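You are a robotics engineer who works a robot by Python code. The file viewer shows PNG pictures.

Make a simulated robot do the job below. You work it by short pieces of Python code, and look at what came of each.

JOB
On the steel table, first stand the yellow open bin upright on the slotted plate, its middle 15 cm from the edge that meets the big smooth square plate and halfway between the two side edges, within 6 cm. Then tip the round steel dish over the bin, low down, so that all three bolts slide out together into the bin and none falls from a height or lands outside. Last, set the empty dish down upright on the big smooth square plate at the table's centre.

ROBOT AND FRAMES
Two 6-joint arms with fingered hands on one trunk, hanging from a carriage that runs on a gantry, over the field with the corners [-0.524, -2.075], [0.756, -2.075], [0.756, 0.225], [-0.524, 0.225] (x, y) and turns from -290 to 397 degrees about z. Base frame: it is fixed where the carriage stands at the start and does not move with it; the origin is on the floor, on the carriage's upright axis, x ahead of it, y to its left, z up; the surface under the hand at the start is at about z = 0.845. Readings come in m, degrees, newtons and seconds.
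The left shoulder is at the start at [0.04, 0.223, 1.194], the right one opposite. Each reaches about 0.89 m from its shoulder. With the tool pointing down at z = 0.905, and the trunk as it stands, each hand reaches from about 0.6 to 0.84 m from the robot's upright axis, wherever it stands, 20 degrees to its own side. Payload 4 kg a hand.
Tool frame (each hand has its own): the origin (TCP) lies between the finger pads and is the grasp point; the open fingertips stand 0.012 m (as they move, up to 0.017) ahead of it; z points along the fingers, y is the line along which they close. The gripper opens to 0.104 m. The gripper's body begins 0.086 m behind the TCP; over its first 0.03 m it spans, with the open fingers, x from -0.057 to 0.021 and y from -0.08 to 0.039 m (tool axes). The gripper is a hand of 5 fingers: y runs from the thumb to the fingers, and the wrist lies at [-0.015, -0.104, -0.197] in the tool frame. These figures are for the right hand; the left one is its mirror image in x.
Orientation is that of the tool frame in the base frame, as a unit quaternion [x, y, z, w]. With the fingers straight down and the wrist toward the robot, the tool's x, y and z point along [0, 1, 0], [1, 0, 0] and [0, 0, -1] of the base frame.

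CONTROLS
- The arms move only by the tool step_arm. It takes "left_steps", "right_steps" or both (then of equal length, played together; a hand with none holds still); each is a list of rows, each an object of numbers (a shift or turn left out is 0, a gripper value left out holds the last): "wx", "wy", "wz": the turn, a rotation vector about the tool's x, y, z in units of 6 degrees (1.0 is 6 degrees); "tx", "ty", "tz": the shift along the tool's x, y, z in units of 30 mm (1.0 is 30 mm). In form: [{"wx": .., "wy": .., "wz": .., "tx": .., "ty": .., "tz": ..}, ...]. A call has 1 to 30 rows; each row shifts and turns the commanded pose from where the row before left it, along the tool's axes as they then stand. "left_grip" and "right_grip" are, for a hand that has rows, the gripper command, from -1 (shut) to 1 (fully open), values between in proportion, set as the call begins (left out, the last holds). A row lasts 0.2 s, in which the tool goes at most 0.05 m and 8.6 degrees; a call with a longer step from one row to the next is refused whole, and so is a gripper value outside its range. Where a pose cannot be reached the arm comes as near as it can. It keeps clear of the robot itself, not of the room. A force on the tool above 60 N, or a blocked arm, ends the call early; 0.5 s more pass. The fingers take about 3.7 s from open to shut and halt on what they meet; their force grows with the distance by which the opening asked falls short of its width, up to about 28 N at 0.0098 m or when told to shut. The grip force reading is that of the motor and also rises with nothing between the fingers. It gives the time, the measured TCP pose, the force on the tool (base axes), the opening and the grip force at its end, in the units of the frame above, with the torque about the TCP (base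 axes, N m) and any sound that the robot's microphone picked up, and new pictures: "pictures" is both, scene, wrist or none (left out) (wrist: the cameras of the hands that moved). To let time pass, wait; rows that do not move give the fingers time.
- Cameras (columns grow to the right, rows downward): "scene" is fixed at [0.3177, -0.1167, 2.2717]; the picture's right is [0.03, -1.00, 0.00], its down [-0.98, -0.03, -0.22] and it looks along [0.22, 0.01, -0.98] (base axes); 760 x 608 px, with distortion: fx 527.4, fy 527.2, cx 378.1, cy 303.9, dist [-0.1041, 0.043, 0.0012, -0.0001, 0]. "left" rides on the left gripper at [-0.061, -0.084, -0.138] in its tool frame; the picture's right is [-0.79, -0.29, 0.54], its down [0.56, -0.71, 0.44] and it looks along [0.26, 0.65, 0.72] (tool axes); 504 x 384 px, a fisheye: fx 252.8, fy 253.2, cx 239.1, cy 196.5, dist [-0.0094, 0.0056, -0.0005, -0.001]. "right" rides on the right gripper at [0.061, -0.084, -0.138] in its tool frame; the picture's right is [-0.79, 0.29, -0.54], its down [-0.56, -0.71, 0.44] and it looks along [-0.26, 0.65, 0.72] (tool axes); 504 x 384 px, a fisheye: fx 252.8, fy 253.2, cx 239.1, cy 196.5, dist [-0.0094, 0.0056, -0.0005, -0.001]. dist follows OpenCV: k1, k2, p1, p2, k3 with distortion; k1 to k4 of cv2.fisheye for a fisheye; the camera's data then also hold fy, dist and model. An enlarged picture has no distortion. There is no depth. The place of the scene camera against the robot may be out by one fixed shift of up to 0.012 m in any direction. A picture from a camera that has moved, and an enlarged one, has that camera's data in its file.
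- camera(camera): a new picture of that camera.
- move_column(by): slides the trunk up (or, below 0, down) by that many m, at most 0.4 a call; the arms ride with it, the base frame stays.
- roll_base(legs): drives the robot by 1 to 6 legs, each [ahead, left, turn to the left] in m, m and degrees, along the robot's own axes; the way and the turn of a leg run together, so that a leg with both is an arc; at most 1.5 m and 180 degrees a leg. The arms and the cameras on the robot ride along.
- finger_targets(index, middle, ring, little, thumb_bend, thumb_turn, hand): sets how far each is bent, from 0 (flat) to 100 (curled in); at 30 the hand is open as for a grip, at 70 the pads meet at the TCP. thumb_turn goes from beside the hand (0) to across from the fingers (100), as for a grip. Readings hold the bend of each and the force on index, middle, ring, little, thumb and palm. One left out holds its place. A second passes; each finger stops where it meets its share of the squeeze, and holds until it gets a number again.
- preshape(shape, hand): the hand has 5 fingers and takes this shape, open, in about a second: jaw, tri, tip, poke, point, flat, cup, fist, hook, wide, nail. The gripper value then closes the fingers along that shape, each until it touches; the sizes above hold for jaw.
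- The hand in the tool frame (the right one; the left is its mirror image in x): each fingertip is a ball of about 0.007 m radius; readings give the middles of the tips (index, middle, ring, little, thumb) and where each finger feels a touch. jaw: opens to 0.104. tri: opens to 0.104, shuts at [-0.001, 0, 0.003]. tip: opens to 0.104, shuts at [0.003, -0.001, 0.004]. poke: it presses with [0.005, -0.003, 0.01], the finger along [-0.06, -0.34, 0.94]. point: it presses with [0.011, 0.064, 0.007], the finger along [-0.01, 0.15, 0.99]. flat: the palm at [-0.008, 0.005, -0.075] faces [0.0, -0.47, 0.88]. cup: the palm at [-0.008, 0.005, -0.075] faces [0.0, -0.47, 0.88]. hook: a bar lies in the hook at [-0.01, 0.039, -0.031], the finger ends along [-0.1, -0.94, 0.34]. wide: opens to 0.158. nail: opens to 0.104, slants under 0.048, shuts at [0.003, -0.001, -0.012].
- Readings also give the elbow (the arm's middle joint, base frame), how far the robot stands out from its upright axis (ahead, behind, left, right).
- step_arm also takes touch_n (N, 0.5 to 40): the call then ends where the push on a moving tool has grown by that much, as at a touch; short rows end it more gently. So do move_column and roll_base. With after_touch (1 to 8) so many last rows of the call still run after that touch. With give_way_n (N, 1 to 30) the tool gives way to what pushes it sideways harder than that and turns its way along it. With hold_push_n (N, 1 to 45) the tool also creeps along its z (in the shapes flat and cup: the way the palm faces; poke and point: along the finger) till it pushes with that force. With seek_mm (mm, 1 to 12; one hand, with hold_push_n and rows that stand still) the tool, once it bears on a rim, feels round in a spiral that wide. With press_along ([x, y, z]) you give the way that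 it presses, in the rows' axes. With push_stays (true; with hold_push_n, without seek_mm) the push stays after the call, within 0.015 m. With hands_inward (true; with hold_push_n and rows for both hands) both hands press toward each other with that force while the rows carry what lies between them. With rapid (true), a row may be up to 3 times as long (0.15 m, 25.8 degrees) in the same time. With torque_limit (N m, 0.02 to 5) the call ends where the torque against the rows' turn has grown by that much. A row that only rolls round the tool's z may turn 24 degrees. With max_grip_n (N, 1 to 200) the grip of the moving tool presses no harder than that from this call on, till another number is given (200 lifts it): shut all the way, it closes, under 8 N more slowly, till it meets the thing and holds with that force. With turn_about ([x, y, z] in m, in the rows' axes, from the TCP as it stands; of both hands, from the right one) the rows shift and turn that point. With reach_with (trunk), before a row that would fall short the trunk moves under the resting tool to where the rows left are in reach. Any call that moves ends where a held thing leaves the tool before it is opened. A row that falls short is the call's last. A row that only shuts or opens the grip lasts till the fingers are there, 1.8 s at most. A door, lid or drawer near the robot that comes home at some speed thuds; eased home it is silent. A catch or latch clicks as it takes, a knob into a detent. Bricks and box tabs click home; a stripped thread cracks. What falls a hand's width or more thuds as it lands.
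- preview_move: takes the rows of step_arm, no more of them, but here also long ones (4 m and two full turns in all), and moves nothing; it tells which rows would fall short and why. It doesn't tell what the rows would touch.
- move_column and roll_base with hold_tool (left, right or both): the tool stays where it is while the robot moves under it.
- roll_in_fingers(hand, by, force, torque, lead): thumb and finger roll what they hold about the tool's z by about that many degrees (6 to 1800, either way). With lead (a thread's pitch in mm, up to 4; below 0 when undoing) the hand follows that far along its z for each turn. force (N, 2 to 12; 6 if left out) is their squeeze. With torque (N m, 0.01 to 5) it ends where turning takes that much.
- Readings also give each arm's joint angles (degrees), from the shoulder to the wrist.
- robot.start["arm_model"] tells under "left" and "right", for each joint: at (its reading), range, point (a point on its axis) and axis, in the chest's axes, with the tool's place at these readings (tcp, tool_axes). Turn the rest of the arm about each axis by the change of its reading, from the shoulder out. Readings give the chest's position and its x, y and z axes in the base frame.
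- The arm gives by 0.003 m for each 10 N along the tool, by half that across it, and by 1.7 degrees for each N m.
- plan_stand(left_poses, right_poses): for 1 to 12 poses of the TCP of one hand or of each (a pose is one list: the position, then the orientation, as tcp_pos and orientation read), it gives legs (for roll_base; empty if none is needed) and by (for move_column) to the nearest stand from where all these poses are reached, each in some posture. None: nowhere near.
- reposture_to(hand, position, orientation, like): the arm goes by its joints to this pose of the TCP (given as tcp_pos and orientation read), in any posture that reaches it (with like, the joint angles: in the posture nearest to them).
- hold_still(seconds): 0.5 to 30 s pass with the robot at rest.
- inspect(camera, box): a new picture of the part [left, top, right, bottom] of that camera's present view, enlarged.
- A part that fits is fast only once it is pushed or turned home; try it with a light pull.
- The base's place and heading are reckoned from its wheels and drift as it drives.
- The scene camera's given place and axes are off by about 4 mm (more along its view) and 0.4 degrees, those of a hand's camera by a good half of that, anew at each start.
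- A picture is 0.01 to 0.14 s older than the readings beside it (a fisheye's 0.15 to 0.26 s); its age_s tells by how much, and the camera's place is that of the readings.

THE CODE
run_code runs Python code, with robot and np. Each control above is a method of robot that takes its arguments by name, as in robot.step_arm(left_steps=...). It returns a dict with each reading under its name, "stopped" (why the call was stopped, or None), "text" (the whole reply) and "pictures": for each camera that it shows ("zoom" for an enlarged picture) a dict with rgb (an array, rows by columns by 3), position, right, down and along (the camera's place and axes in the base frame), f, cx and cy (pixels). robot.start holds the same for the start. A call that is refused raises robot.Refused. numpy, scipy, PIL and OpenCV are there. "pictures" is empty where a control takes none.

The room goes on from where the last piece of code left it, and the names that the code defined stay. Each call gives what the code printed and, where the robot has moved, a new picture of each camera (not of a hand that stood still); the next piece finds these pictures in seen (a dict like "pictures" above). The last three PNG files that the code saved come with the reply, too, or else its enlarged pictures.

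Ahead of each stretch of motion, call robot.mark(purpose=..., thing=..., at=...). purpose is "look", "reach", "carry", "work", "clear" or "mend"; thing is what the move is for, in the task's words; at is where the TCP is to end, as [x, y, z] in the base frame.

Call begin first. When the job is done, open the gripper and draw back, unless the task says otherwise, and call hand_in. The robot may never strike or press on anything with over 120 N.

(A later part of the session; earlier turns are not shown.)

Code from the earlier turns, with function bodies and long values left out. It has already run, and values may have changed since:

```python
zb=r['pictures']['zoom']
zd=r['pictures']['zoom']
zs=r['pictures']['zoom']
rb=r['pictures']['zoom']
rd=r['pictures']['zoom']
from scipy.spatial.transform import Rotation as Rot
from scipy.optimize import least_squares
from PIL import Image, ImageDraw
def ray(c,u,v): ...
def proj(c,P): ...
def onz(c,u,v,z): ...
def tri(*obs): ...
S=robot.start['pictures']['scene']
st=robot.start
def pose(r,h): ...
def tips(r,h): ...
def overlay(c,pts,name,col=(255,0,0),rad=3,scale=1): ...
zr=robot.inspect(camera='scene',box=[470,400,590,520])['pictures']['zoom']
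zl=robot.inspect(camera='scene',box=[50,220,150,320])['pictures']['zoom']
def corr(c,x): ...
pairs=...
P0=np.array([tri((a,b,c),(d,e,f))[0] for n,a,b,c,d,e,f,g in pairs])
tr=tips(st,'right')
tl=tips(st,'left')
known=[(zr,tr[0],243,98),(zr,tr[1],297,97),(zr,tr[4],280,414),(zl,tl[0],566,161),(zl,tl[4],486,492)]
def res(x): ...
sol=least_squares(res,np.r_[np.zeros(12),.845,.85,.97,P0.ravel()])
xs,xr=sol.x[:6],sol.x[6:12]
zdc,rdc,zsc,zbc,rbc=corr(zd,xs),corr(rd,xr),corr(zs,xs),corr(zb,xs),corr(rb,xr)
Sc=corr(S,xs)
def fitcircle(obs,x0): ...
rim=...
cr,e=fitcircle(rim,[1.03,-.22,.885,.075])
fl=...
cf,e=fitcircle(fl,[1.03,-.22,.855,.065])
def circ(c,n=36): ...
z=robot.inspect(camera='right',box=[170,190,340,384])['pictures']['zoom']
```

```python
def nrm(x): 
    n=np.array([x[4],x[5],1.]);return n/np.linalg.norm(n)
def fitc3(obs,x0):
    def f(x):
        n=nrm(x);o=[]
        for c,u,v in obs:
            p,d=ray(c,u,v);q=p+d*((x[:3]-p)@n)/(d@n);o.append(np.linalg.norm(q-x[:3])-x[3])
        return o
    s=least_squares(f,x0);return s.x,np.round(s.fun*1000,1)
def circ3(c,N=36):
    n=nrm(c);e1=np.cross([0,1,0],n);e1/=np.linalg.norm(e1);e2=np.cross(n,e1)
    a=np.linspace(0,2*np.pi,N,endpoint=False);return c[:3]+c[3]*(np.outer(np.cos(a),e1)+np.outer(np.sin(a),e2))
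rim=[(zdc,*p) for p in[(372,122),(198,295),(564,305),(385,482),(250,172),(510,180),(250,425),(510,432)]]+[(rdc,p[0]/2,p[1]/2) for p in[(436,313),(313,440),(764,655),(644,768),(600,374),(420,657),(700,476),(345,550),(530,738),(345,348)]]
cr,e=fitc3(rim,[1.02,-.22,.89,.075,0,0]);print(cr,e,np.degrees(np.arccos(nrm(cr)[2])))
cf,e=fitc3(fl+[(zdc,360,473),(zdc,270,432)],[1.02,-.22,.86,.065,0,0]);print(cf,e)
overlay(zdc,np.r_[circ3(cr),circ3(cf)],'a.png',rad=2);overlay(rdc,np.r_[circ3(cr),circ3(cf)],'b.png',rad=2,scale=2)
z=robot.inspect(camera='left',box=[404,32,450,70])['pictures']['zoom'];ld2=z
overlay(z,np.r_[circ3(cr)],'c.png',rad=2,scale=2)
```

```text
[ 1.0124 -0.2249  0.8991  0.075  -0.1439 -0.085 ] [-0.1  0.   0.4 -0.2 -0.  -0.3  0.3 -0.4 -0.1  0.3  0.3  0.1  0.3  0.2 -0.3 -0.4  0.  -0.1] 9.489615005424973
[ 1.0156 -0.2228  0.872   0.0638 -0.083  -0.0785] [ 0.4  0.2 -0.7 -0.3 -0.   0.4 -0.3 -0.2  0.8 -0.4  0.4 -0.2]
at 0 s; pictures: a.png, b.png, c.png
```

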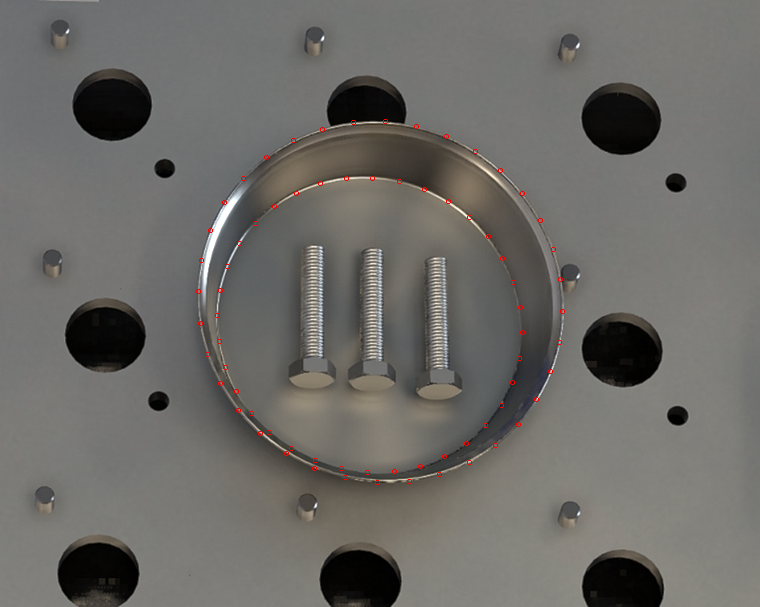

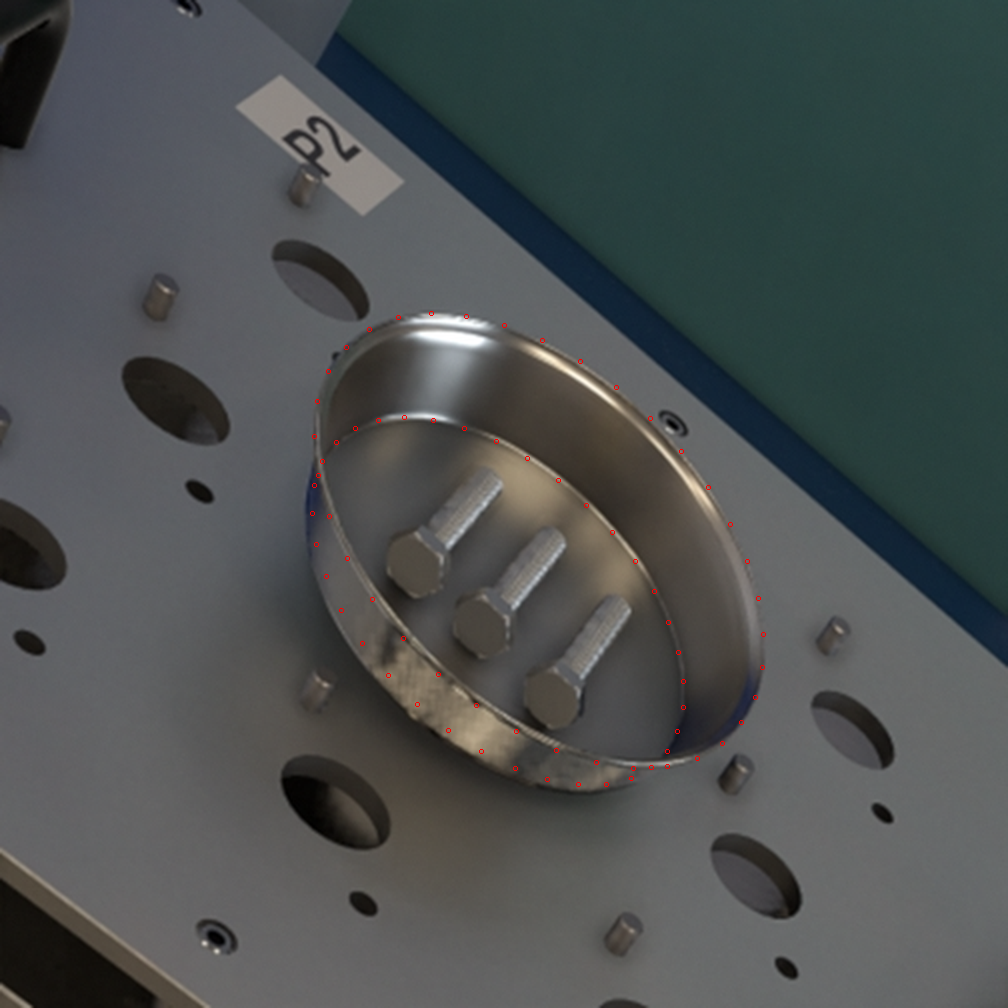

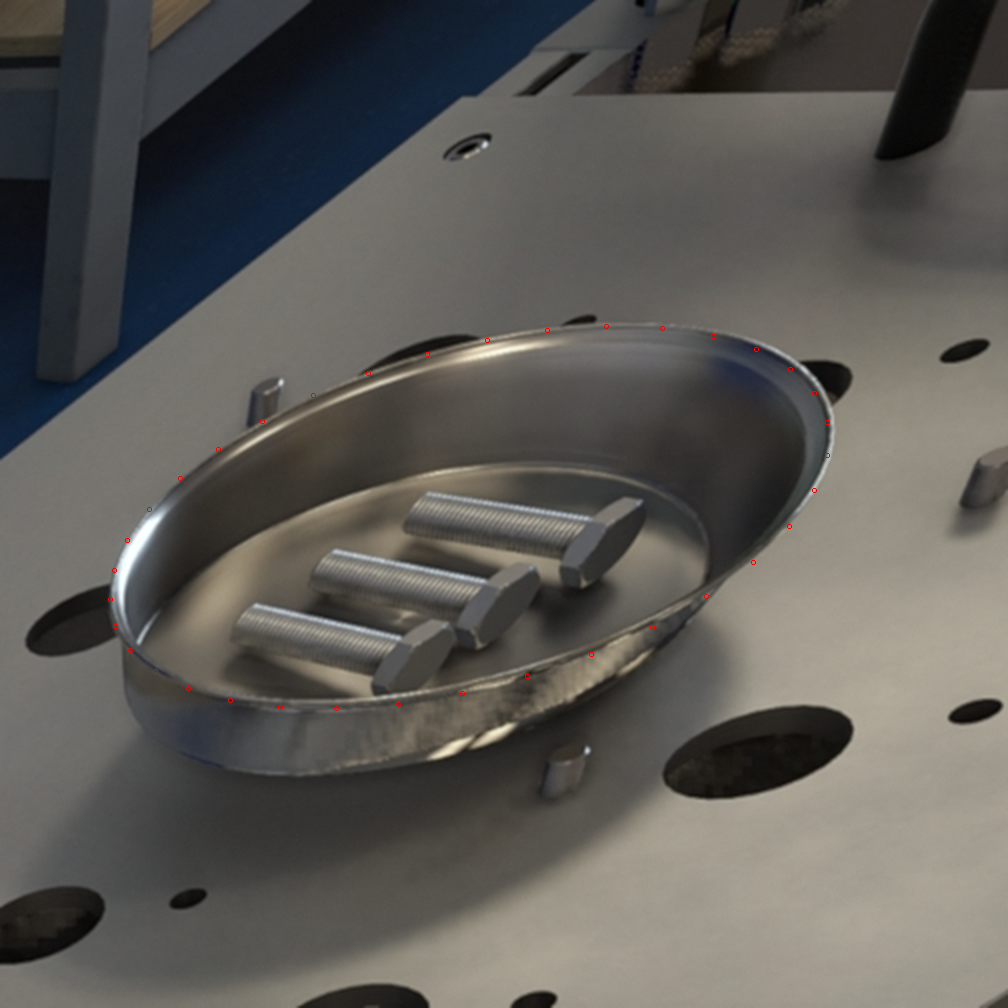

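```python
AM=st['arm_model']
def fk(h,q,full=False):
    m=AM[h];R=np.eye(3);t=np.zeros(3);pts=[];axs=[]
    for i in range(7):
        a=np.array(m['axis'][i]);p=np.array(m['point'][i])
        pts.append(R@p+t);axs.append(R@a)
        if i==2: continue
        Ri=Rot.from_rotvec(a/np.linalg.norm(a)*np.radians(q[i]-m['at'][i])).as_matrix()
        t=R@(p-Ri@p)+t;R=R@Ri
    P=R@np.array(m['tcp'])+t;RT=R@np.array(m['tool_axes']).T
    return (P,RT,np.array(pts),np.array(axs)) if full else (P,RT)
J=[0,1,3,4,5,6]
def ik(h,p,R,q0,chest=(0,0,1.1937,0),it=60):
    Rc=Rot.from_euler('z',chest[3],degrees=True).as_matrix()
    p=Rc.T@(np.array(p)-np.array(chest[:3]));R=Rc.T@R
    q=np.array(q0,float);rg=np.array(AM[h]['range'])
    for k in range(it):
        P,RT,pts,axs=fk(h,q,True)
        e=np.r_[p-P,0.3*Rot.from_matrix(R@RT.T).as_rotvec()]
        if np.linalg.norm(e)<2e-4:break
        Jm=np.array([np.r_[np.cross(axs[i],P-pts[i]),0.3*axs[i]] for i in J]).T
        dq=np.degrees(np.linalg.solve(Jm.T@Jm+2e-4*np.eye(6),Jm.T@e))
        dq*=min(1,20/np.abs(dq).max())
        q[J]+=dq;q=np.clip(q,rg[:,0],rg[:,1])
    return q,np.linalg.norm(e),pts@Rc.T+np.array(chest[:3])
def margin(h,q):
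    rg=np.array(AM[h]['range']);return min(min(q[i]-rg[i,0],rg[i,1]-q[i]) for i in J)
def toolR(az,tilt=0,roll=0):
    # az: heading of tool y; tilt>0: tool z leans toward that heading
    R0=np.array([[0,1,0],[1,0,0],[0,0,-1.]])
    return Rot.from_euler('z',az,degrees=True).as_matrix()@Rot.from_euler('x',roll,degrees=True).as_matrix()@Rot.from_euler('y',-tilt,degrees=True).as_matrix()@R0
print(toolR(0,20))
def interp(p0,R0,p1,R1,n):
    rv=Rot.from_matrix(R1@R0.T).as_rotvec()
    return [(p0+(np.array(p1)-p0)*s,Rot.from_rotvec(rv*s).as_matrix()@R0) for s in np.linspace(0,1,n+1)[1:]]
def follow(h,poses,q,chest=(0,0,1.1937,0)):
    out=[]
    for p,R in poses:
        q,e,pts=ik(h,p,R,q,chest);out.append((q.copy(),e,pts))
    return out
qr0=np.array(st['right_joint angles']);ql0=np.array(st['left_joint angles'])
pr0,Rr0=pose(st,'right');pl0,Rl0=pose(st,'left')
for name,p,az,p2 in [('back',(0.329,-0.2756,0.935),-14,(0.30,-0.648,0.935)),('rightwall',(0.424,-0.374,0.935),76,(0.395,-0.746,0.935)),('leftwall thumb in',(0.458,-0.233,0.935),76,(0.43,-0.605,0.935))]:
  for tilt in (0,15,-15):
    o=follow('right',interp(pr0,Rr0,p,toolR(az,tilt),10),qr0)
    o2=follow('right',interp(np.array(p),toolR(az,tilt),p2,toolR(az,tilt),10),o[-1][0])
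    print(name,tilt,np.round(o[-1][0]),round(max(x[1] for x in o),4),o[-1][2][3],'|',np.round(o2[-1][0]),round(max(x[1] for x in o2),4),o2[-1][2][3])
```

```text
[[ 0.      0.9397  0.342 ]
 [ 1.      0.      0.    ]
 [ 0.      0.342  -0.9397]]
back 0 [   4.   62.    0.  144. -137.  100. -120.] 0.04 [ 0.0818 -0.5263  1.0337] | [ -24.   89.    0.  100. -101.   33. -160.] 0.2738 [ 0.1354 -0.5488  1.2577]
back 15 [ -10.   74.    0.  144. -157.   90. -104.] 0.1475 [ 0.0524 -0.5534  1.0937] | [ -41.  101.    0.   68. -144.  -13. -104.] 0.2179 [ 0.0885 -0.5646  1.2101]
back -15 [  13.   52.    0.  138. -128.  114. -130.] 0.0126 [ 0.1174 -0.4926  0.9921] | [ -12.   95.    0.   84.  -86.   61. -171.] 0.1643 [ 0.0798 -0.5596  1.1272]
rightwall 0 [  26.   49.    0.   85.  -95.  102. -172.] 0.4072 [ 0.1643 -0.4847  1.0055] | [ 105.   77.    0.    2. -127.  106. -172.] 0.7678 [ 0.11   -0.5576  1.2433]
rightwall 15 [  22.   51.    0.   77.  -80.   95. -172.] 0.4511 [ 0.1488 -0.4912  1.005 ] | [ 170.  112.    0.   12. -164.  115. -172.] 0.8142 [-0.0267 -0.5413  1.0772]
rightwall -15 [  30.   44.    0.   90. -113.  113. -172.] 0.3851 [ 0.1914 -0.4622  0.9958] | [  67.   60.    0.   13. -141.  103. -172.] 0.7541 [ 0.2175 -0.5193  1.1854]
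leftwall thumb in 0 [  32.   27.    0.   95. -114.  109. -172.] 0.3356 [ 0.2258 -0.3814  0.9493] | [  70.   55.    0.    5. -130.  105. -172.] 0.7169 [ 0.2381 -0.5045  1.1641]
leftwall thumb in 15 [  26.   33.    0.   91.  -97.   96. -172.] 0.3613 [ 0.1947 -0.4095  0.9475] | [  78.   58.    0.    2. -115.  108. -172.] 0.7004 [ 0.2246 -0.5149  1.1856]
leftwall thumb in -15 [  37.   21.    0.   93. -129.  115. -172.] 0.3527 [ 0.26   -0.344   0.9564] | [  74.   52.    0.    7. -149.  100. -172.] 0.7046 [ 0.2538 -0.4928  1.165 ]
at 0 s; pictures: none, as the robot has not moved
```

```python
Image.fromarray(S['rgb']).resize((1520,1216),Image.LANCZOS).save('a.png')
Image.fromarray(st['pictures']['left']['rgb']).resize((1512,1152),Image.LANCZOS).save('b.png')
z=robot.inspect(camera='right',box=[80,185,170,280])['pictures']['zoom'];Image.fromarray(z['rgb']).resize((1008,1008),Image.LANCZOS).save('c.png');rb2=corr(z,xr)
```

```text
at 0 s; pictures: a.png, b.png, c.png
```

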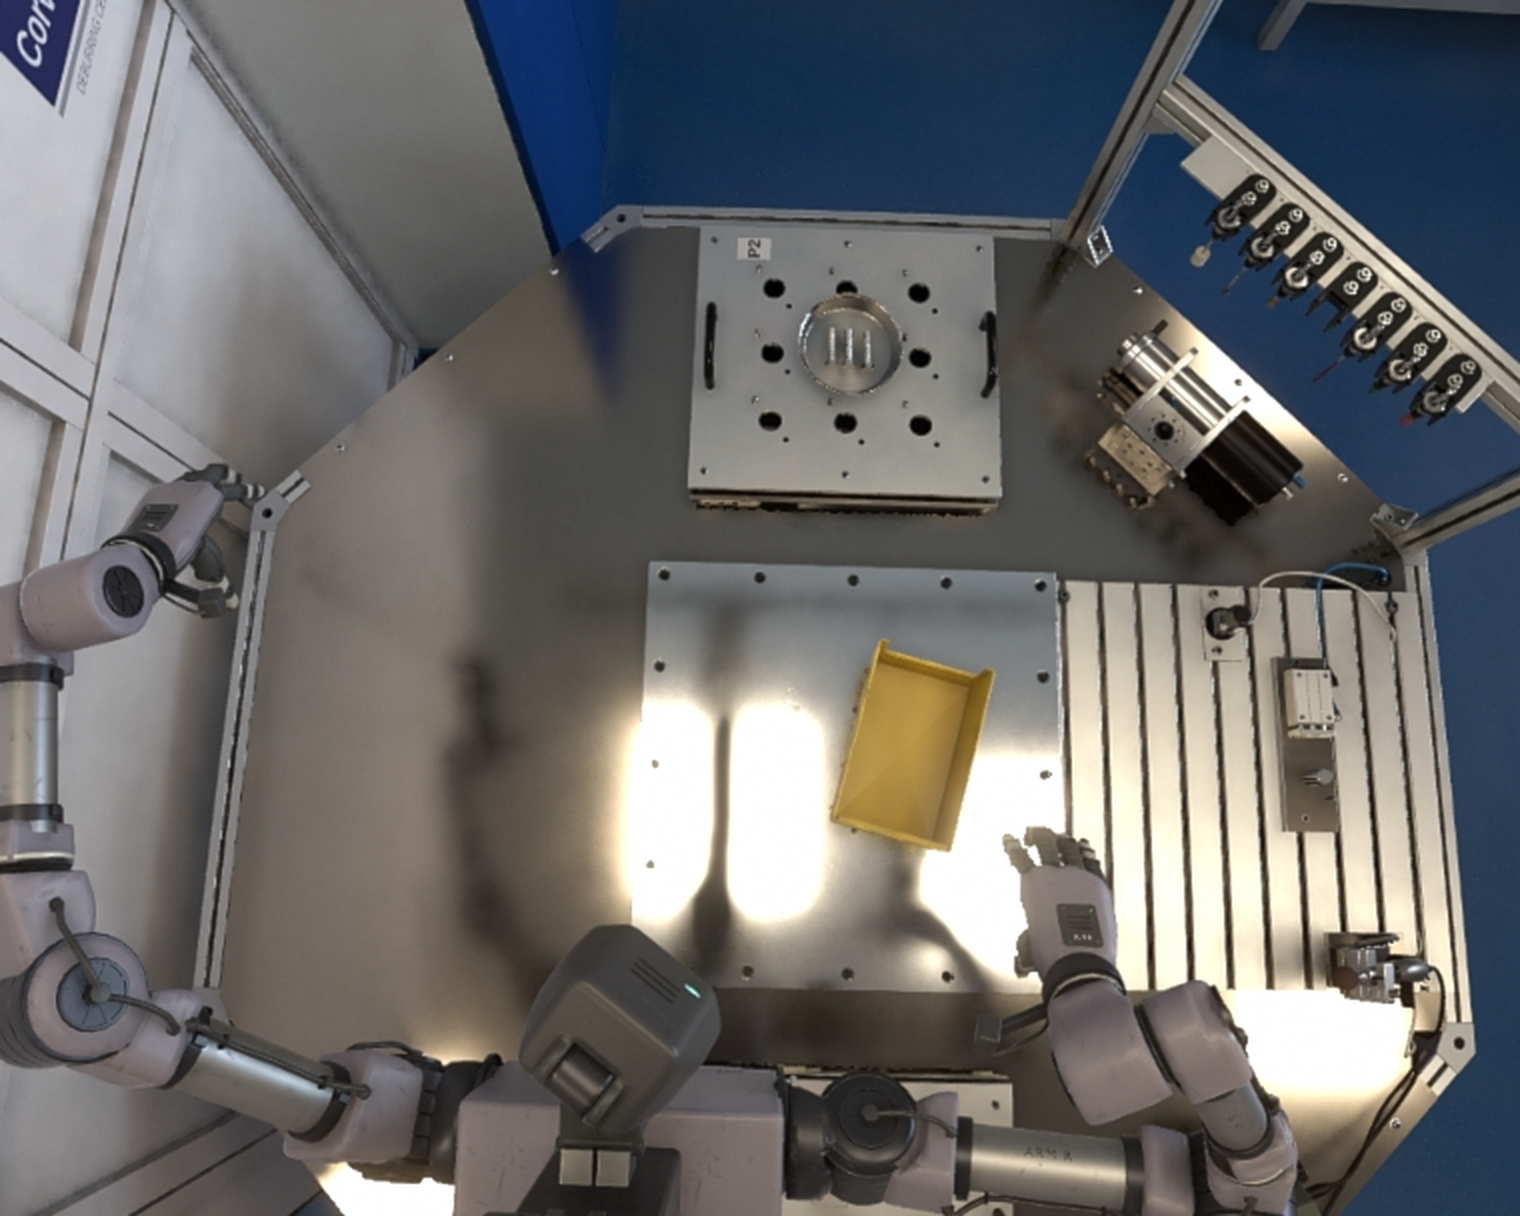

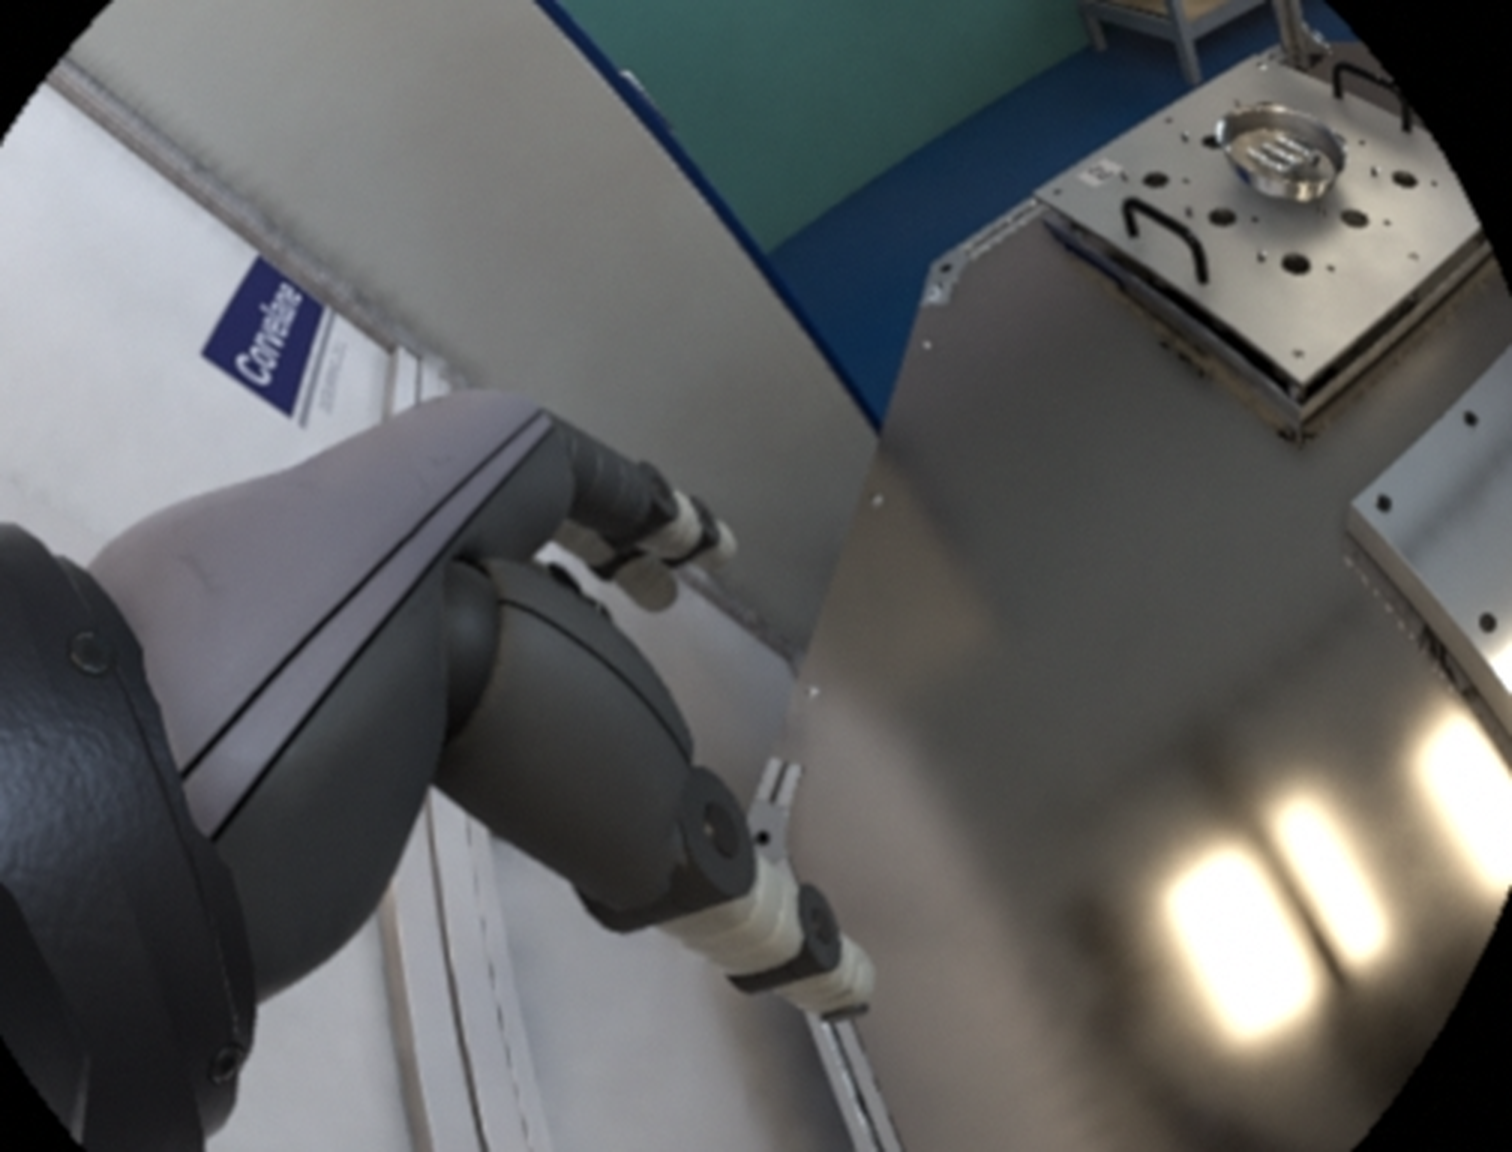

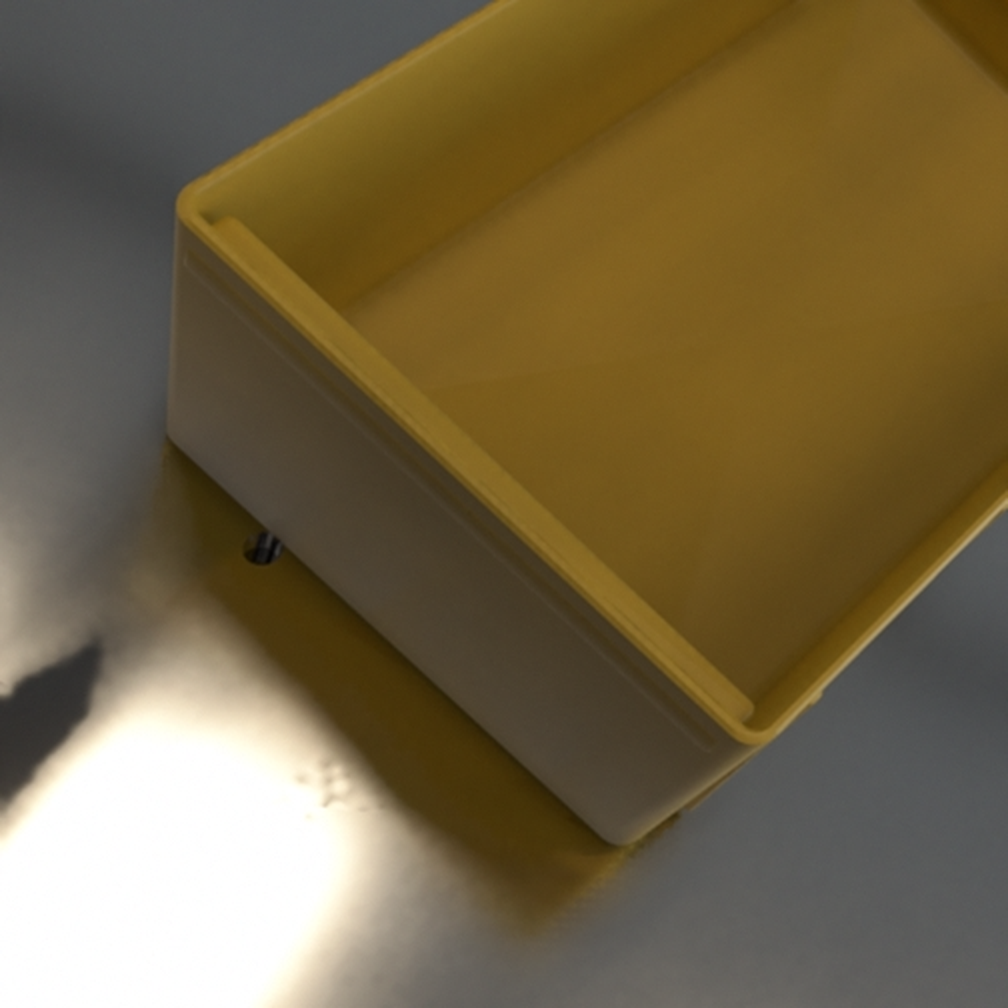

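```python
import time
def skew(a):return np.array([[0,-a[2],a[1]],[a[2],0,-a[0]],[-a[1],a[0],0]])
def bfk(h,Q):
    m=AM[h];N=len(Q);R=np.tile(np.eye(3),(N,1,1));t=np.zeros((N,3));pts=[];axs=[]
    for i in J:
        a=np.array(m['axis'][i]);a=a/np.linalg.norm(a);p=np.array(m['point'][i]);K=skew(a)
        pts.append(R@p+t);axs.append(R@a)
        th=np.radians(Q[:,i]-m['at'][i])[:,None,None]
        Ri=np.eye(3)+np.sin(th)*K+(1-np.cos(th))*(K@K)
        t=np.einsum('nij,nj->ni',R,p-Ri@p)+t;R=R@Ri
    return R@np.array(m['tcp'])+t,R@np.array(m['tool_axes']).T,np.stack(pts,1),np.stack(axs,1)
def rlog(M):
    v=0.5*np.stack([M[:,2,1]-M[:,1,2],M[:,0,2]-M[:,2,0],M[:,1,0]-M[:,0,1]],1);s=np.linalg.norm(v,axis=1);c=(np.trace(M,axis1=1,axis2=2)-1)/2
    return v*(np.arctan2(s,c)/np.maximum(s,1e-9))[:,None]
def Rz(a):
    a=np.radians(np.atleast_1d(a));c,s=np.cos(a),np.sin(a);o=np.zeros((len(a),3,3));o[:,0,0]=c;o[:,1,1]=c;o[:,0,1]=-s;o[:,1,0]=s;o[:,2,2]=1;return o
def bik(h,p,R,Q,it=8):
    rg=np.array(AM[h]['range']);Q=Q.copy()
    for k in range(it+1):
        P,RT,pts,axs=bfk(h,Q)
        e=np.concatenate([p-P,0.3*rlog(R@RT.transpose(0,2,1))],1)
        if k==it:break
        Jt=np.concatenate([np.cross(axs,P[:,None]-pts),0.3*axs],2)
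        dq=np.degrees(np.linalg.solve(Jt@Jt.transpose(0,2,1)+2e-4*np.eye(6),Jt@e[:,:,None])[:,:,0])
        dq*=np.minimum(1,20/np.maximum(np.abs(dq).max(1),1e-9))[:,None]
        Q[:,J]+=dq;Q=np.clip(Q,rg[:,0],rg[:,1])
    return Q,np.linalg.norm(e,axis=1),pts
def tochest(p,R,C):
    Rc=Rz(C[:,3]).transpose(0,2,1);return np.einsum('nij,nj->ni',Rc,p-C[:,:3]),Rc@R
def bmargin(h,Q):
    rg=np.array(AM[h]['range']);return np.minimum(Q-rg[:,0],rg[:,1]-Q)[:,J].min(1)
rng=np.random.default_rng(0)
def allsol(h,p,R,chest,N=80):
    rg=np.array(AM[h]['range']);Q=rng.uniform(rg[:,0],rg[:,1],(N,7));C=np.tile(chest,(N,1)).astype(float)
    pp,RR=tochest(np.array(p),R,C);Q,e,pts=bik(h,pp,RR,Q,40);o=[]
    for q in Q[e<1e-3]:
        if all(np.abs(q-x).max()>3 for x in o):o.append(q)
    return o
for z in (1.1937,1.35,1.5):
  for name,p,az in [('back',(0.329,-0.2756,0.935),-14),('back tgt',(0.30,-0.648,0.935),-14),('back tgt-60',(0.354,-0.575,0.935),-60),('back tgt-90',(0.41,-0.56,0.935),-90),('left',(0.458,-0.233,0.935),-104),('left tgt',(0.411,-0.602,0.935),-90),('left tgt-60',(0.375,-0.612,0.935),-60),('right',(0.424,-0.374,0.935),76)]:
    print(z,name,[list(np.round(q[J]).astype(int).tolist()) for q in allsol('right',p,toolR(az,15),(0,0,z,0))])
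```

```text
1.1937 back []
1.1937 back tgt []
1.1937 back tgt-60 []
1.1937 back tgt-90 [[-40, 122, 124, 55, -84, 154], [-43, 137, 102, -108, 69, -41]]
1.1937 left []
1.1937 left tgt [[-40, 130, 98, -112, 69, -48], [11, 42, 107, -12, -113, 78], [-38, 114, 118, 50, -85, 145]]
1.1937 left tgt-60 []
1.1937 right [[6, 72, 108, 119, -73, -61], [10, 59, 86, -70, 87, 102], [-40, 107, 96, -8, 52, 64]]
1.35 back [[-32, -13, 137, -16, -52, 5]]
1.35 back tgt []
1.35 back tgt-60 [[-66, 127, 110, -158, 62, -20], [-31, 52, 113, -10, -72, 96], [-65, 99, 115, 0, -69, 148]]
1.35 back tgt-90 [[4, 24, 94, -28, -96, 85]]
1.35 left [[19, -23, 73, -73, -108, 100], [17, -19, 98, 103, 113, -103]]
1.35 left tgt [[4, 30, 90, -22, -92, 87]]
1.35 left tgt-60 [[-27, 55, 106, -6, -67, 94], [-64, 125, 103, -157, 55, -26], [-64, 100, 108, 2, -61, 147]]
1.35 right [[6, 45, 70, -83, 85, 84], [3, 49, 95, 99, -80, -73]]
1.5 back [[-32, -5, 105, -30, -24, 31]]
1.5 back tgt [[-35, 60, 80, 120, 2, -51]]
1.5 back tgt-60 [[-18, 28, 82, -31, -49, 91]]
1.5 back tgt-90 [[6, 17, 64, -37, -73, 100], [5, 30, 77, 158, 81, -89]]
1.5 left [[22, -18, 43, -62, -96, 126], [19, -12, 67, 119, 103, -76]]
1.5 left tgt [[8, 21, 59, -34, -69, 100], [7, 34, 71, 161, 76, -89]]
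1.5 left tgt-60 [[-13, 31, 75, -27, -45, 89]]
1.5 right [[15, 32, 38, -94, 83, 58], [12, 32, 66, 85, -84, -96]]
at 0 s; pictures: none, as the robot has not moved
```

```python
import itertools
def Ry(a):return Rot.from_euler('y',a,degrees=True).as_matrix()
def bfollow(h,poses,Q,C,it=6):
    # poses in base frame, shared by all stands C; returns alive idx, Q, min margin, max joint step
    idx=np.arange(len(C));mg=np.full(len(C),999.);stp=np.zeros(len(C));low=np.full(len(C),9.)
    for p,R in poses:
        if len(idx)==0:break
        pp,RR=tochest(p if np.ndim(p)==1 else p[idx],R if np.ndim(R)==2 else R[idx],C[idx]);Qn,e,pts=bik(h,pp,RR,Q,it)
        mg=np.minimum(mg,bmargin(h,Qn));stp=np.maximum(stp,np.abs(Qn-Q).max(1));low=np.minimum(low,pts[:,2:5,2].min(1)+C[idx,2])
        ok=e<3e-3;idx,Q,mg,stp,low=idx[ok],Qn[ok],mg[ok],stp[ok],low[ok]
    return idx,Q,mg,stp,low
def fromQ(h,Q,C,p,R,n=10):
    P,RT,_,_=bfk(h,Q);Rc=Rz(C[:,3]);P=np.einsum('nij,nj->ni',Rc,P)+C[:,:3];RT=Rc@RT
    rv=rlog(R@RT.transpose(0,2,1))
    return [(P+(p-P)*s,Rot.from_rotvec(rv*s).as_matrix()@RT) for s in np.linspace(0,1,n+1)[1:]]
TAU=32
def pourposes(c,az,tau=TAU):
    # c: bin middle on plate; lip = far rim point
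    out=[];A=Rz(az)[0]
    for th,lu,lz in [(0,0.0,0.19),(15,0.0,0.165),(30,0.01,0.145),(45,0.01,0.12),(60,0.0,0.085),(75,-0.015,0.05),(90,-0.025,0.04),(105,-0.03,0.04),(115,-0.03,0.04)]:
        D=A@Ry(th);lip=np.array(c)+A@[lu,0,lz]
        out.append((lip+D@[-0.075-0.0685,0,-0.018],D@toolR(0,tau)))
    return out
t0=time.time()
G=np.array(list(itertools.product(np.arange(-0.9,-0.2,0.05),np.arange(-0.7,0.75,0.05),[1.1937,1.3,1.4,1.5],[0])))
for h,q0 in (('right',qr0),('left',ql0)):
  for az in (-120,-90,-60,-30,0,30,60,90,120):
    pp=pourposes((0,0,0.844),az);Q=np.tile(q0,(len(G),1))
    i1,Q1,_,_,_=bfollow(h,fromQ(h,Q,G,*pp[0]),Q,G)
    i2,Q2,mg,stp,low=bfollow(h,pp,Q1,G[i1])
    if len(i2)==0: print(h,az,len(i1),0);continue
    k=np.argmax(np.minimum(mg,25)-stp*0.5)
    print(h,az,len(i1),len(i2),[(int((G[i1][i2][:,2]==z).sum())) for z in [1.1937,1.3,1.4,1.5]],G[i1][i2][k],mg[k].round(),stp[k].round(),Q1[i2][k][J].round(),Q2[k][J].round())
print(time.time()-t0)
```

```text
right -120 0 0
right -90 0 0
right -60 0 0
right -30 0 0
right 0 1 0
right 30 0 0
right 60 0 0
right 90 0 0
right 120 0 0
left -120 25 0
left -90 45 0
left -60 43 0
left -30 30 0
left 0 8 0
left 30 0 0
left 60 0 0
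left 90 0 0
left 120 0 0
1.2116129398345947
at 0 s; pictures: none, as the robot has not moved
```

```python
def seeds(h,p,R,G,n=16):
    rg=np.array(AM[h]['range']);C=np.repeat(G,n,0);gi=np.repeat(np.arange(len(G)),n);Q=rng.uniform(rg[:,0],rg[:,1],(len(C),7))
    pp,RR=tochest(np.array(p),R,C)
    sh=np.array([0.04,-0.223 if h=='right' else 0.223,0]);ok=np.linalg.norm(pp+RR@[0,-0.104,-0.197]-sh,axis=1)<0.72
    C,gi,Q,pp,RR=C[ok],gi[ok],Q[ok],pp[ok],RR[ok]
    Q,e,_=bik(h,pp,RR,Q,25);ok=e<1e-3;C,gi,Q=C[ok],gi[ok],Q[ok];keep=[]
    for g in np.unique(gi):
        o=[]
        for i in np.where(gi==g)[0]:
            if all(np.abs(Q[i]-Q[j]).max()>8 for j in o):o.append(i)
        keep+=o
    return C[keep],Q[keep]
t0=time.time()
G=np.array(list(itertools.product(np.arange(-0.8,-0.15,0.1),np.arange(-0.4,0.85,0.1),[1.1937,1.3,1.4,1.5,1.6],[0])))
h='right';PR={}
for az in (-120,-90,-60,-30,0,30,60,90,120):
    pp=pourposes((0,0,0.844),az)
    C,Q1=seeds(h,*pp[0],G)
    i2,Q2,mg,stp,low=bfollow(h,pp,Q1,C);PR[az]=(C[i2],Q1[i2],Q2,mg,stp,low)
    if len(i2)==0: print(h,az,len(C),0);continue
    print(h,az,len(C),len(i2),[(int((C[i2][:,2]==z).sum())) for z in [1.1937,1.3,1.4,1.5,1.6]])
    for k in np.argsort(-(np.minimum(mg,25)-stp*0.5))[:3]:
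        print('   ',C[i2][k],mg[k].round(),stp[k].round(),low[k].round(2),Q1[i2][k][J].round(),Q2[k][J].round())
print(time.time()-t0)
```

```text
right -120 60 4 [0, 0, 0, 0, 4]
    [-0.3  0.5  1.6  0. ] 11.0 31.0 1.13 [  21.   -5.   34.  -58. -104.  137.] [ -8.  48.  49. 109. -71.  63.]
    [-0.3  0.4  1.6  0. ] 7.0 32.0 1.13 [  24.  -14.   26.  -59. -108.  145.] [-24.  46.  79. 105. -55.  79.]
    [-0.2  0.5  1.6  0. ] 9.0 42.0 1.13 [   0.   -6.   61.  -61. -106.  130.] [-26.  53.  57. 125. -66.  54.]
right -90 167 3 [0, 0, 0, 1, 2]
    [-0.2  0.5  1.6  0. ] 12.0 47.0 1.13 [-26. -11.  81. -83. -80. 124.] [ 10.  45.  22.  84. -94.  30.]
    [-0.3  0.4  1.6  0. ] 1.0 30.0 1.13 [-10. -20.  64. -91. -87. 126.] [  0.  39.  58.  86. -88.  58.]
    [-0.3  0.5  1.5  0. ] 4.0 40.0 1.12 [-16. -13.  93. -83. -85. 102.] [  2.  54.  56.  97. -97.  57.]
right -60 201 1 [0, 0, 0, 0, 1]
    [-0.2  0.4  1.6  0. ] 7.0 38.0 1.13 [ -49.  -14.   85. -115.  -57.  141.] [  -2.   37.   63.   71. -102.   39.]
right -30 200 2 [0, 0, 0, 0, 2]
    [-0.2  0.4  1.6  0. ] 0.0 60.0 1.13 [ -60.   10.   85. -132.  -48.  164.] [   9.   25.   57.   39. -114.   16.]
    [-0.3  0.3  1.6  0. ] 1.0 81.0 1.13 [ -50.   -6.   89. -137.  -38.  150.] [  25.   13.   41.   27. -111.   20.]
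right 0 185 0
right 30 247 0
right 60 266 3 [0, 0, 0, 1, 2]
    [-0.3  0.3  1.6  0. ] 9.0 38.0 1.13 [ -22.   48.   64.  137.  -73. -125.] [ 10. -14.  54. -50. -97. -45.]
    [-0.4  0.4  1.5  0. ] 5.0 35.0 1.13 [  -3.   57.   52.  134.  -86. -113.] [  24.   -4.   56.  -42. -104.  -59.]
    [-0.4  0.3  1.6  0. ] 1.0 43.0 1.13 [  -3.   43.   54.  123.  -78. -116.] [ 41. -12.   3. -42. -83. -30.]
right 90 208 1 [0, 0, 0, 0, 1]
    [-0.2  0.3  1.6  0. ] 1.0 34.0 1.13 [  -2.   43.   46.  107. -105. -133.] [-23. -22.  81. -73. -71. -64.]
right 120 53 0
2.521880626678467
at 0 s; pictures: none, as the robot has not moved
```

```python
BIN0=np.array([0.441,-0.303,0.844]);BY0=-13.8;TGT=np.array([0.4115,-0.675,0.844])
def chain(ps,n=4):
    o=[]
    for a,b in zip(ps[:-1],ps[1:]):o+=interp(np.array(a[0]),a[1],b[0],b[1],n)
    return o
def binposes(wall,yaw1,tilt):
    off,az={'back':([-0.115,0,0.093],0),'left':([0,0.073,0.093],-90),'rightT':([0,-0.073,0.093],-90)}[wall]
    def P(c,y,dz):A=Rz(y)[0];return (c+A@off+[0,0,dz],A@toolR(az,tilt))
    return [P(BIN0,BY0,0.07),P(BIN0,BY0,0),P(BIN0,BY0,0.05),P(TGT,yaw1,0.05),P(TGT,yaw1,0),P(TGT,yaw1,0.07)]
t0=time.time()
G=np.array(list(itertools.product(np.arange(-0.45,0.5,0.05),np.arange(-0.6,0.21,0.05),[1.15,1.1937,1.25,1.3,1.35],[15,0,-15,-30,-45,-60])))
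BR={}
for h,q0 in (('right',qr0),('left',ql0)):
 for wall in ('back','left'):
  pp=binposes(wall,0,12);Q=np.tile(q0,(len(G),1))
  i1,Q1,m1,_,_=bfollow(h,fromQ(h,Q,G,*pp[0],n=8),Q,G,it=5)
  for yaw1 in (10,-14,-30,-45,-60):
    pp=binposes(wall,yaw1,12)
    i2,Q2,mg,stp,low=bfollow(h,chain(pp,3),Q1,G[i1]);C=G[i1][i2];BR[h,wall,yaw1]=(C,Q2,mg,stp)
    print(h,wall,yaw1,len(i1),len(i2))
    if len(i2)==0:continue
    cost=np.hypot(C[:,0],C[:,1])+abs(C[:,2]-1.1937)+abs(C[:,3])/150-np.minimum(mg,15)/50
    for k in np.argsort(cost)[:2]:print('    ',C[k],mg[k].round(),stp[k].round(),low[k].round(2),Q1[i2][k][J].round(),Q2[k][J].round())
print(time.time()-t0)
```

```text
right back 10 25 0
right back -14 25 0
right back -30 25 6
     [-0.2     0.05    1.1937  0.    ] 8.0 25.0 0.95 [  28.   41.  120. -152.   97. -152.] [ -10.   98.   76. -100.   36. -152.]
     [ -0.05     0.05     1.1937 -15.    ] 6.0 30.0 0.91 [  25.   30.  138. -150.  108. -157.] [  -9.   99.   91. -102.   35. -152.]
right back -45 25 10
     [ -0.05   0.1    1.15 -15.  ] 12.0 19.0 0.93 [  32.   45.  131. -136.  103. -152.] [  30.   68.   90. -135.   76. -154.]
     [-0.2     0.05    1.1937  0.    ] 8.0 17.0 0.95 [  28.   41.  120. -152.   97. -152.] [  24.   70.   84. -142.   73. -142.]
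right back -60 25 8
     [-0.15  0.05  1.15  0.  ] 11.0 15.0 0.96 [  31.   51.  128. -141.  103. -144.] [  31.   68.   93. -152.   94. -131.]
     [-0.15    0.      1.1937  0.    ] 2.0 17.0 0.92 [  26.   36.  133. -156.  108. -149.] [  26.   64.  101. -157.   97. -124.]
right left 10 2 0
right left -14 2 0
right left -30 2 1
     [-0.05  0.15  1.15 15.  ] 1.0 36.0 1.11 [-31. 145.  97. -76.  87. -42.] [-43. 115.  33. -91.  82. -88.]
right left -45 2 0
right left -60 2 0
left back 10 7 0
left back -14 7 0
left back -30 7 0
left back -45 7 0
left back -60 7 0
left left 10 698 13
     [ -0.15  -0.05   1.25 -60.  ] 12.0 46.0 1.02 [-13.  84.  91. -52.  47. 115.] [  53.   11.   58. -152.   67.  154.]
     [ -0.05  -0.35   1.3  -30.  ] 10.0 31.0 0.98 [-11.  72.  98. -61.  67.  99.] [  20.   -9.  106. -154.   91.  139.]
left left -14 698 17
     [ -0.05  -0.05   1.35 -60.  ] 28.0 33.0 1.07 [-22.  72. 104. -71.  35. 124.] [  49.    7.   45. -136.   63.  122.]
     [ -0.05  -0.35   1.3  -30.  ] 19.0 31.0 1.01 [-11.  72.  98. -61.  67.  99.] [  32.   -3.   85. -136.   96.  121.]
left left -30 698 8
     [  0.05  -0.15   1.3  -45.  ] 14.0 42.0 0.99 [-16.  69. 124. -87.  46. 140.] [  44.   -9.   62. -142.   87.  115.]
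     [ -0.05  -0.35   1.3  -30.  ] 13.0 31.0 1.02 [-11.  72.  98. -61.  67.  99.] [  42.   -2.   67. -131.  101.  105.]
left left -45 698 4
     [  0.05  -0.15   1.3  -45.  ] 15.0 47.0 0.99 [-16.  69. 124. -87.  46. 140.] [  57.   -8.   37. -136.   88.   97.]
     [  0.1   -0.15   1.3  -45.  ] 11.0 47.0 0.98 [-19.  68. 132. -97.  45. 151.] [  49.  -12.   51. -140.   91.  103.]
left left -60 698 0
1.8564906120300293
at 0 s; pictures: none, as the robot has not moved
```

```python
def Rx(a):return Rot.from_euler('x',a,degrees=True).as_matrix()
TD=np.array([-0.0685,0,-0.018])
def rollpour(c,yaw,sgn=1,tau=TAU,pit=45,dh=0):
    # dish frame D: x from grip to centre, z dish axis. sgn=1: pour to the right
    ax=90-(tau+37);out=[];A=Rz(yaw)[0]
    for ph,f,lz,lu in [(0,0,0.19,0.02),(15,0,0.165,0.02),(30,0.15,0.145,0.01),(45,0.4,0.12,0.01),(60,0.7,0.08,0),(75,1,0.05,-0.01),(90,1,0.04,-0.02),(105,1,0.04,-0.025),(120,1,0.04,-0.025)]:
        D=A@Rz(sgn*(dh+(20-dh)*min(1,ph/60)))[0]@Ry(ax+(pit-ax)*f)@Rx(sgn*ph)@Ry(-ax)
        g=D.T@[0,0,-1];l=np.array([g[0],g[1],0]) if ph else np.array([0,-sgn,0.]);l=0.075*l/np.linalg.norm(l)
        lip=np.array(c)+A@[0,-sgn*lu,lz]
        out.append((lip+D@(TD-l),D@toolR(0,tau),D))
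    return out
for p,R,D in rollpour(TGT,0):print(p,np.degrees(np.arccos(D[2,2])).round(),np.degrees(np.arctan2(D[1,2],D[0,2])).round())
t0=time.time()
G=np.array(list(itertools.product(np.arange(-0.3,0.41,0.1),np.arange(-0.5,0.21,0.1),[1.1937,1.3,1.4,1.5],[0,-20,-40])))
h='right'
for wall in ('back','left'):
  C0,Q1=seeds(h,*binposes(wall,0,12)[0],G)
  for yaw1 in (10,-14,-30,-45,-60):
    pp=binposes(wall,yaw1,12)
    i2,Q2,mg,stp,low=bfollow(h,chain(pp,3),Q1,C0);C=C0[i2]
    pp2=[pp[-1]]+[x[:2] for x in rollpour(TGT,yaw1)]
    i3,Q3,mg3,stp3,low3=bfollow(h,chain(pp2,3),Q2,C)
    print(h,wall,yaw1,len(C0),len(i2),len(i3))
    if len(i3)==0:continue
    C=C[i3];m=np.minimum(mg[i3],mg3);s=np.maximum(stp[i3],stp3)
    cost=np.hypot(C[:,0],C[:,1])+abs(C[:,2]-1.1937)+abs(C[:,3])/150-np.minimum(m,15)/50+s/100
    for k in np.argsort(cost)[:3]:print('    ',C[k],m[k].round(),s[k].round(),low[i3][k].round(2),Q1[i2][i3][k][J].round(),Q2[i3][k][J].round(),Q3[k][J].round())
print(time.time()-t0)
```

```text
code14:13: RuntimeWarning: invalid value encountered in arccos
  for p,R,D in rollpour(TGT,0):print(p,np.degrees(np.arccos(D[2,2])).round(),np.degrees(np.arctan2(D[1,2],D[0,2])).round())
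[ 0.343 -0.62   1.016] nan 0.0
[ 0.3399 -0.6175  1.0105] 14.0 -88.0
[ 0.3287 -0.6113  1.0154] 28.0 -79.0
[ 0.3249 -0.6197  1.0177] 41.0 -73.0
[ 0.3294 -0.6198  1.0035] 54.0 -70.0
[ 0.3444 -0.6132  0.995 ] 65.0 -75.0
[ 0.3576 -0.6111  0.9972] 75.0 -85.0
[ 0.3673 -0.6176  1.007 ] 85.0 -95.0
[ 0.3732 -0.6308  1.0141] 94.0 -106.0
right back 10 195 14 5
     [-0.2 -0.   1.3  0. ] 16.0 61.0 0.97 [ 15.  -8. 120. -17. -86.   6.] [ 14.  70.  68.  94. -55. -39.] [ 57.  50.  26.  69. -81.  43.]
     [-0.3    -0.1     1.1937  0.    ] 0.0 36.0 0.93 [ 39. -23.  98. -33. -88.   6.] [ 40.  52.  77.  62. -75. -19.] [ 59.  41.  49.  58. -86.  69.]
     [-0.3 -0.1  1.3  0. ] 2.0 33.0 1.0 [ 28. -21.  94. -32. -74.  11.] [ 31.  49.  72.  63. -63. -26.] [ 57.  38.  35.  60. -75.  57.]
right back -14 195 38 16
     [-0.3    -0.      1.1937  0.    ] 18.0 24.0 0.92 [ 39.  -5. 102. -16. -93.   7.] [ 39.  50.  76.  42. -71.   2.] [ 60.  42.  46.  47. -73.  85.]
     [-0.3 -0.   1.3  0. ] 18.0 21.0 0.99 [ 28.  -5.  98. -15. -78.  11.] [ 30.  47.  72.  41. -58.   0.] [ 59.  39.  29.  50. -60.  73.]
     [-0.2 -0.   1.4  0. ] 17.0 26.0 1.05 [  5.  -6. 110. -16. -68.  11.] [ -4.  58.  84.  46. -35.  16.] [ 21.  48.  60.  68. -51.  83.]
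right back -30 195 59 25
     [-0.3    -0.      1.1937  0.    ] 18.0 19.0 0.92 [ 39.  -5. 102. -16. -93.   7.] [ 40.  41.  81.  19. -77.  20.] [ 52.  38.  59.  33. -71. 110.]
     [-0.2 -0.   1.3  0. ] 16.0 27.0 0.97 [ 15.  -8. 120. -17. -86.   6.] [ -2.  63. 100.  28. -56.  49.] [ 15.  52.  83.  47. -56. 125.]
     [-0.2  0.1  1.3  0. ] 26.0 25.0 0.97 [ 11.  20. 120.   5. -84.  20.] [  6.  64.  81.  41. -48.  31.] [ 34.  52.  54.  56. -56.  99.]
right back -45 195 81 44
     [-0.2     0.1     1.1937  0.    ] 16.0 22.0 0.89 [  25.   22.  125.   10. -102.   20.] [ 25.  58.  88.  25. -76.  40.] [ 38.  52.  69.  37. -68. 127.]
     [-0.3    -0.      1.1937  0.    ] 18.0 15.0 0.92 [ 39.  -5. 102. -16. -93.   7.] [ 46.  30.  76.  -2. -82.  30.] [ 53.  32.  59.  15. -70. 127.]
     [-0.2    -0.      1.1937  0.    ] 14.0 23.0 0.88 [  30.   -8.  124.  -19. -104.    2.] [ 23.  49. 103.  15. -89.  46.] [ 27.  49.  91.  31. -76. 143.]
right back -60 195 80 47
     [-0.2    -0.      1.1937  0.    ] 14.0 18.0 0.88 [  30.   -8.  124.  -19. -104.    2.] [ 36.  32.  93.  -9. -97.  44.] [ 35.  38.  85.  11. -83. 151.]
     [-0.2     0.1     1.1937  0.    ] 16.0 22.0 0.89 [  25.   22.  125.   10. -102.   20.] [ 38.  42.  80.   1. -86.  43.] [ 43.  44.  65.  17. -71. 141.]
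     [-0.2 -0.   1.3  0. ] 16.0 19.0 0.97 [ 15.  -8. 120. -17. -86.   6.] [ 25.  30.  89. -11. -85.  52.] [ 27.  34.  78.   7. -69. 154.]
right left 10 85 27 0
right left -14 85 21 0
right left -30 85 17 0
right left -45 85 7 0
right left -60 85 3 0
1.942427396774292
at 0 s; pictures: none, as the robot has not moved
```

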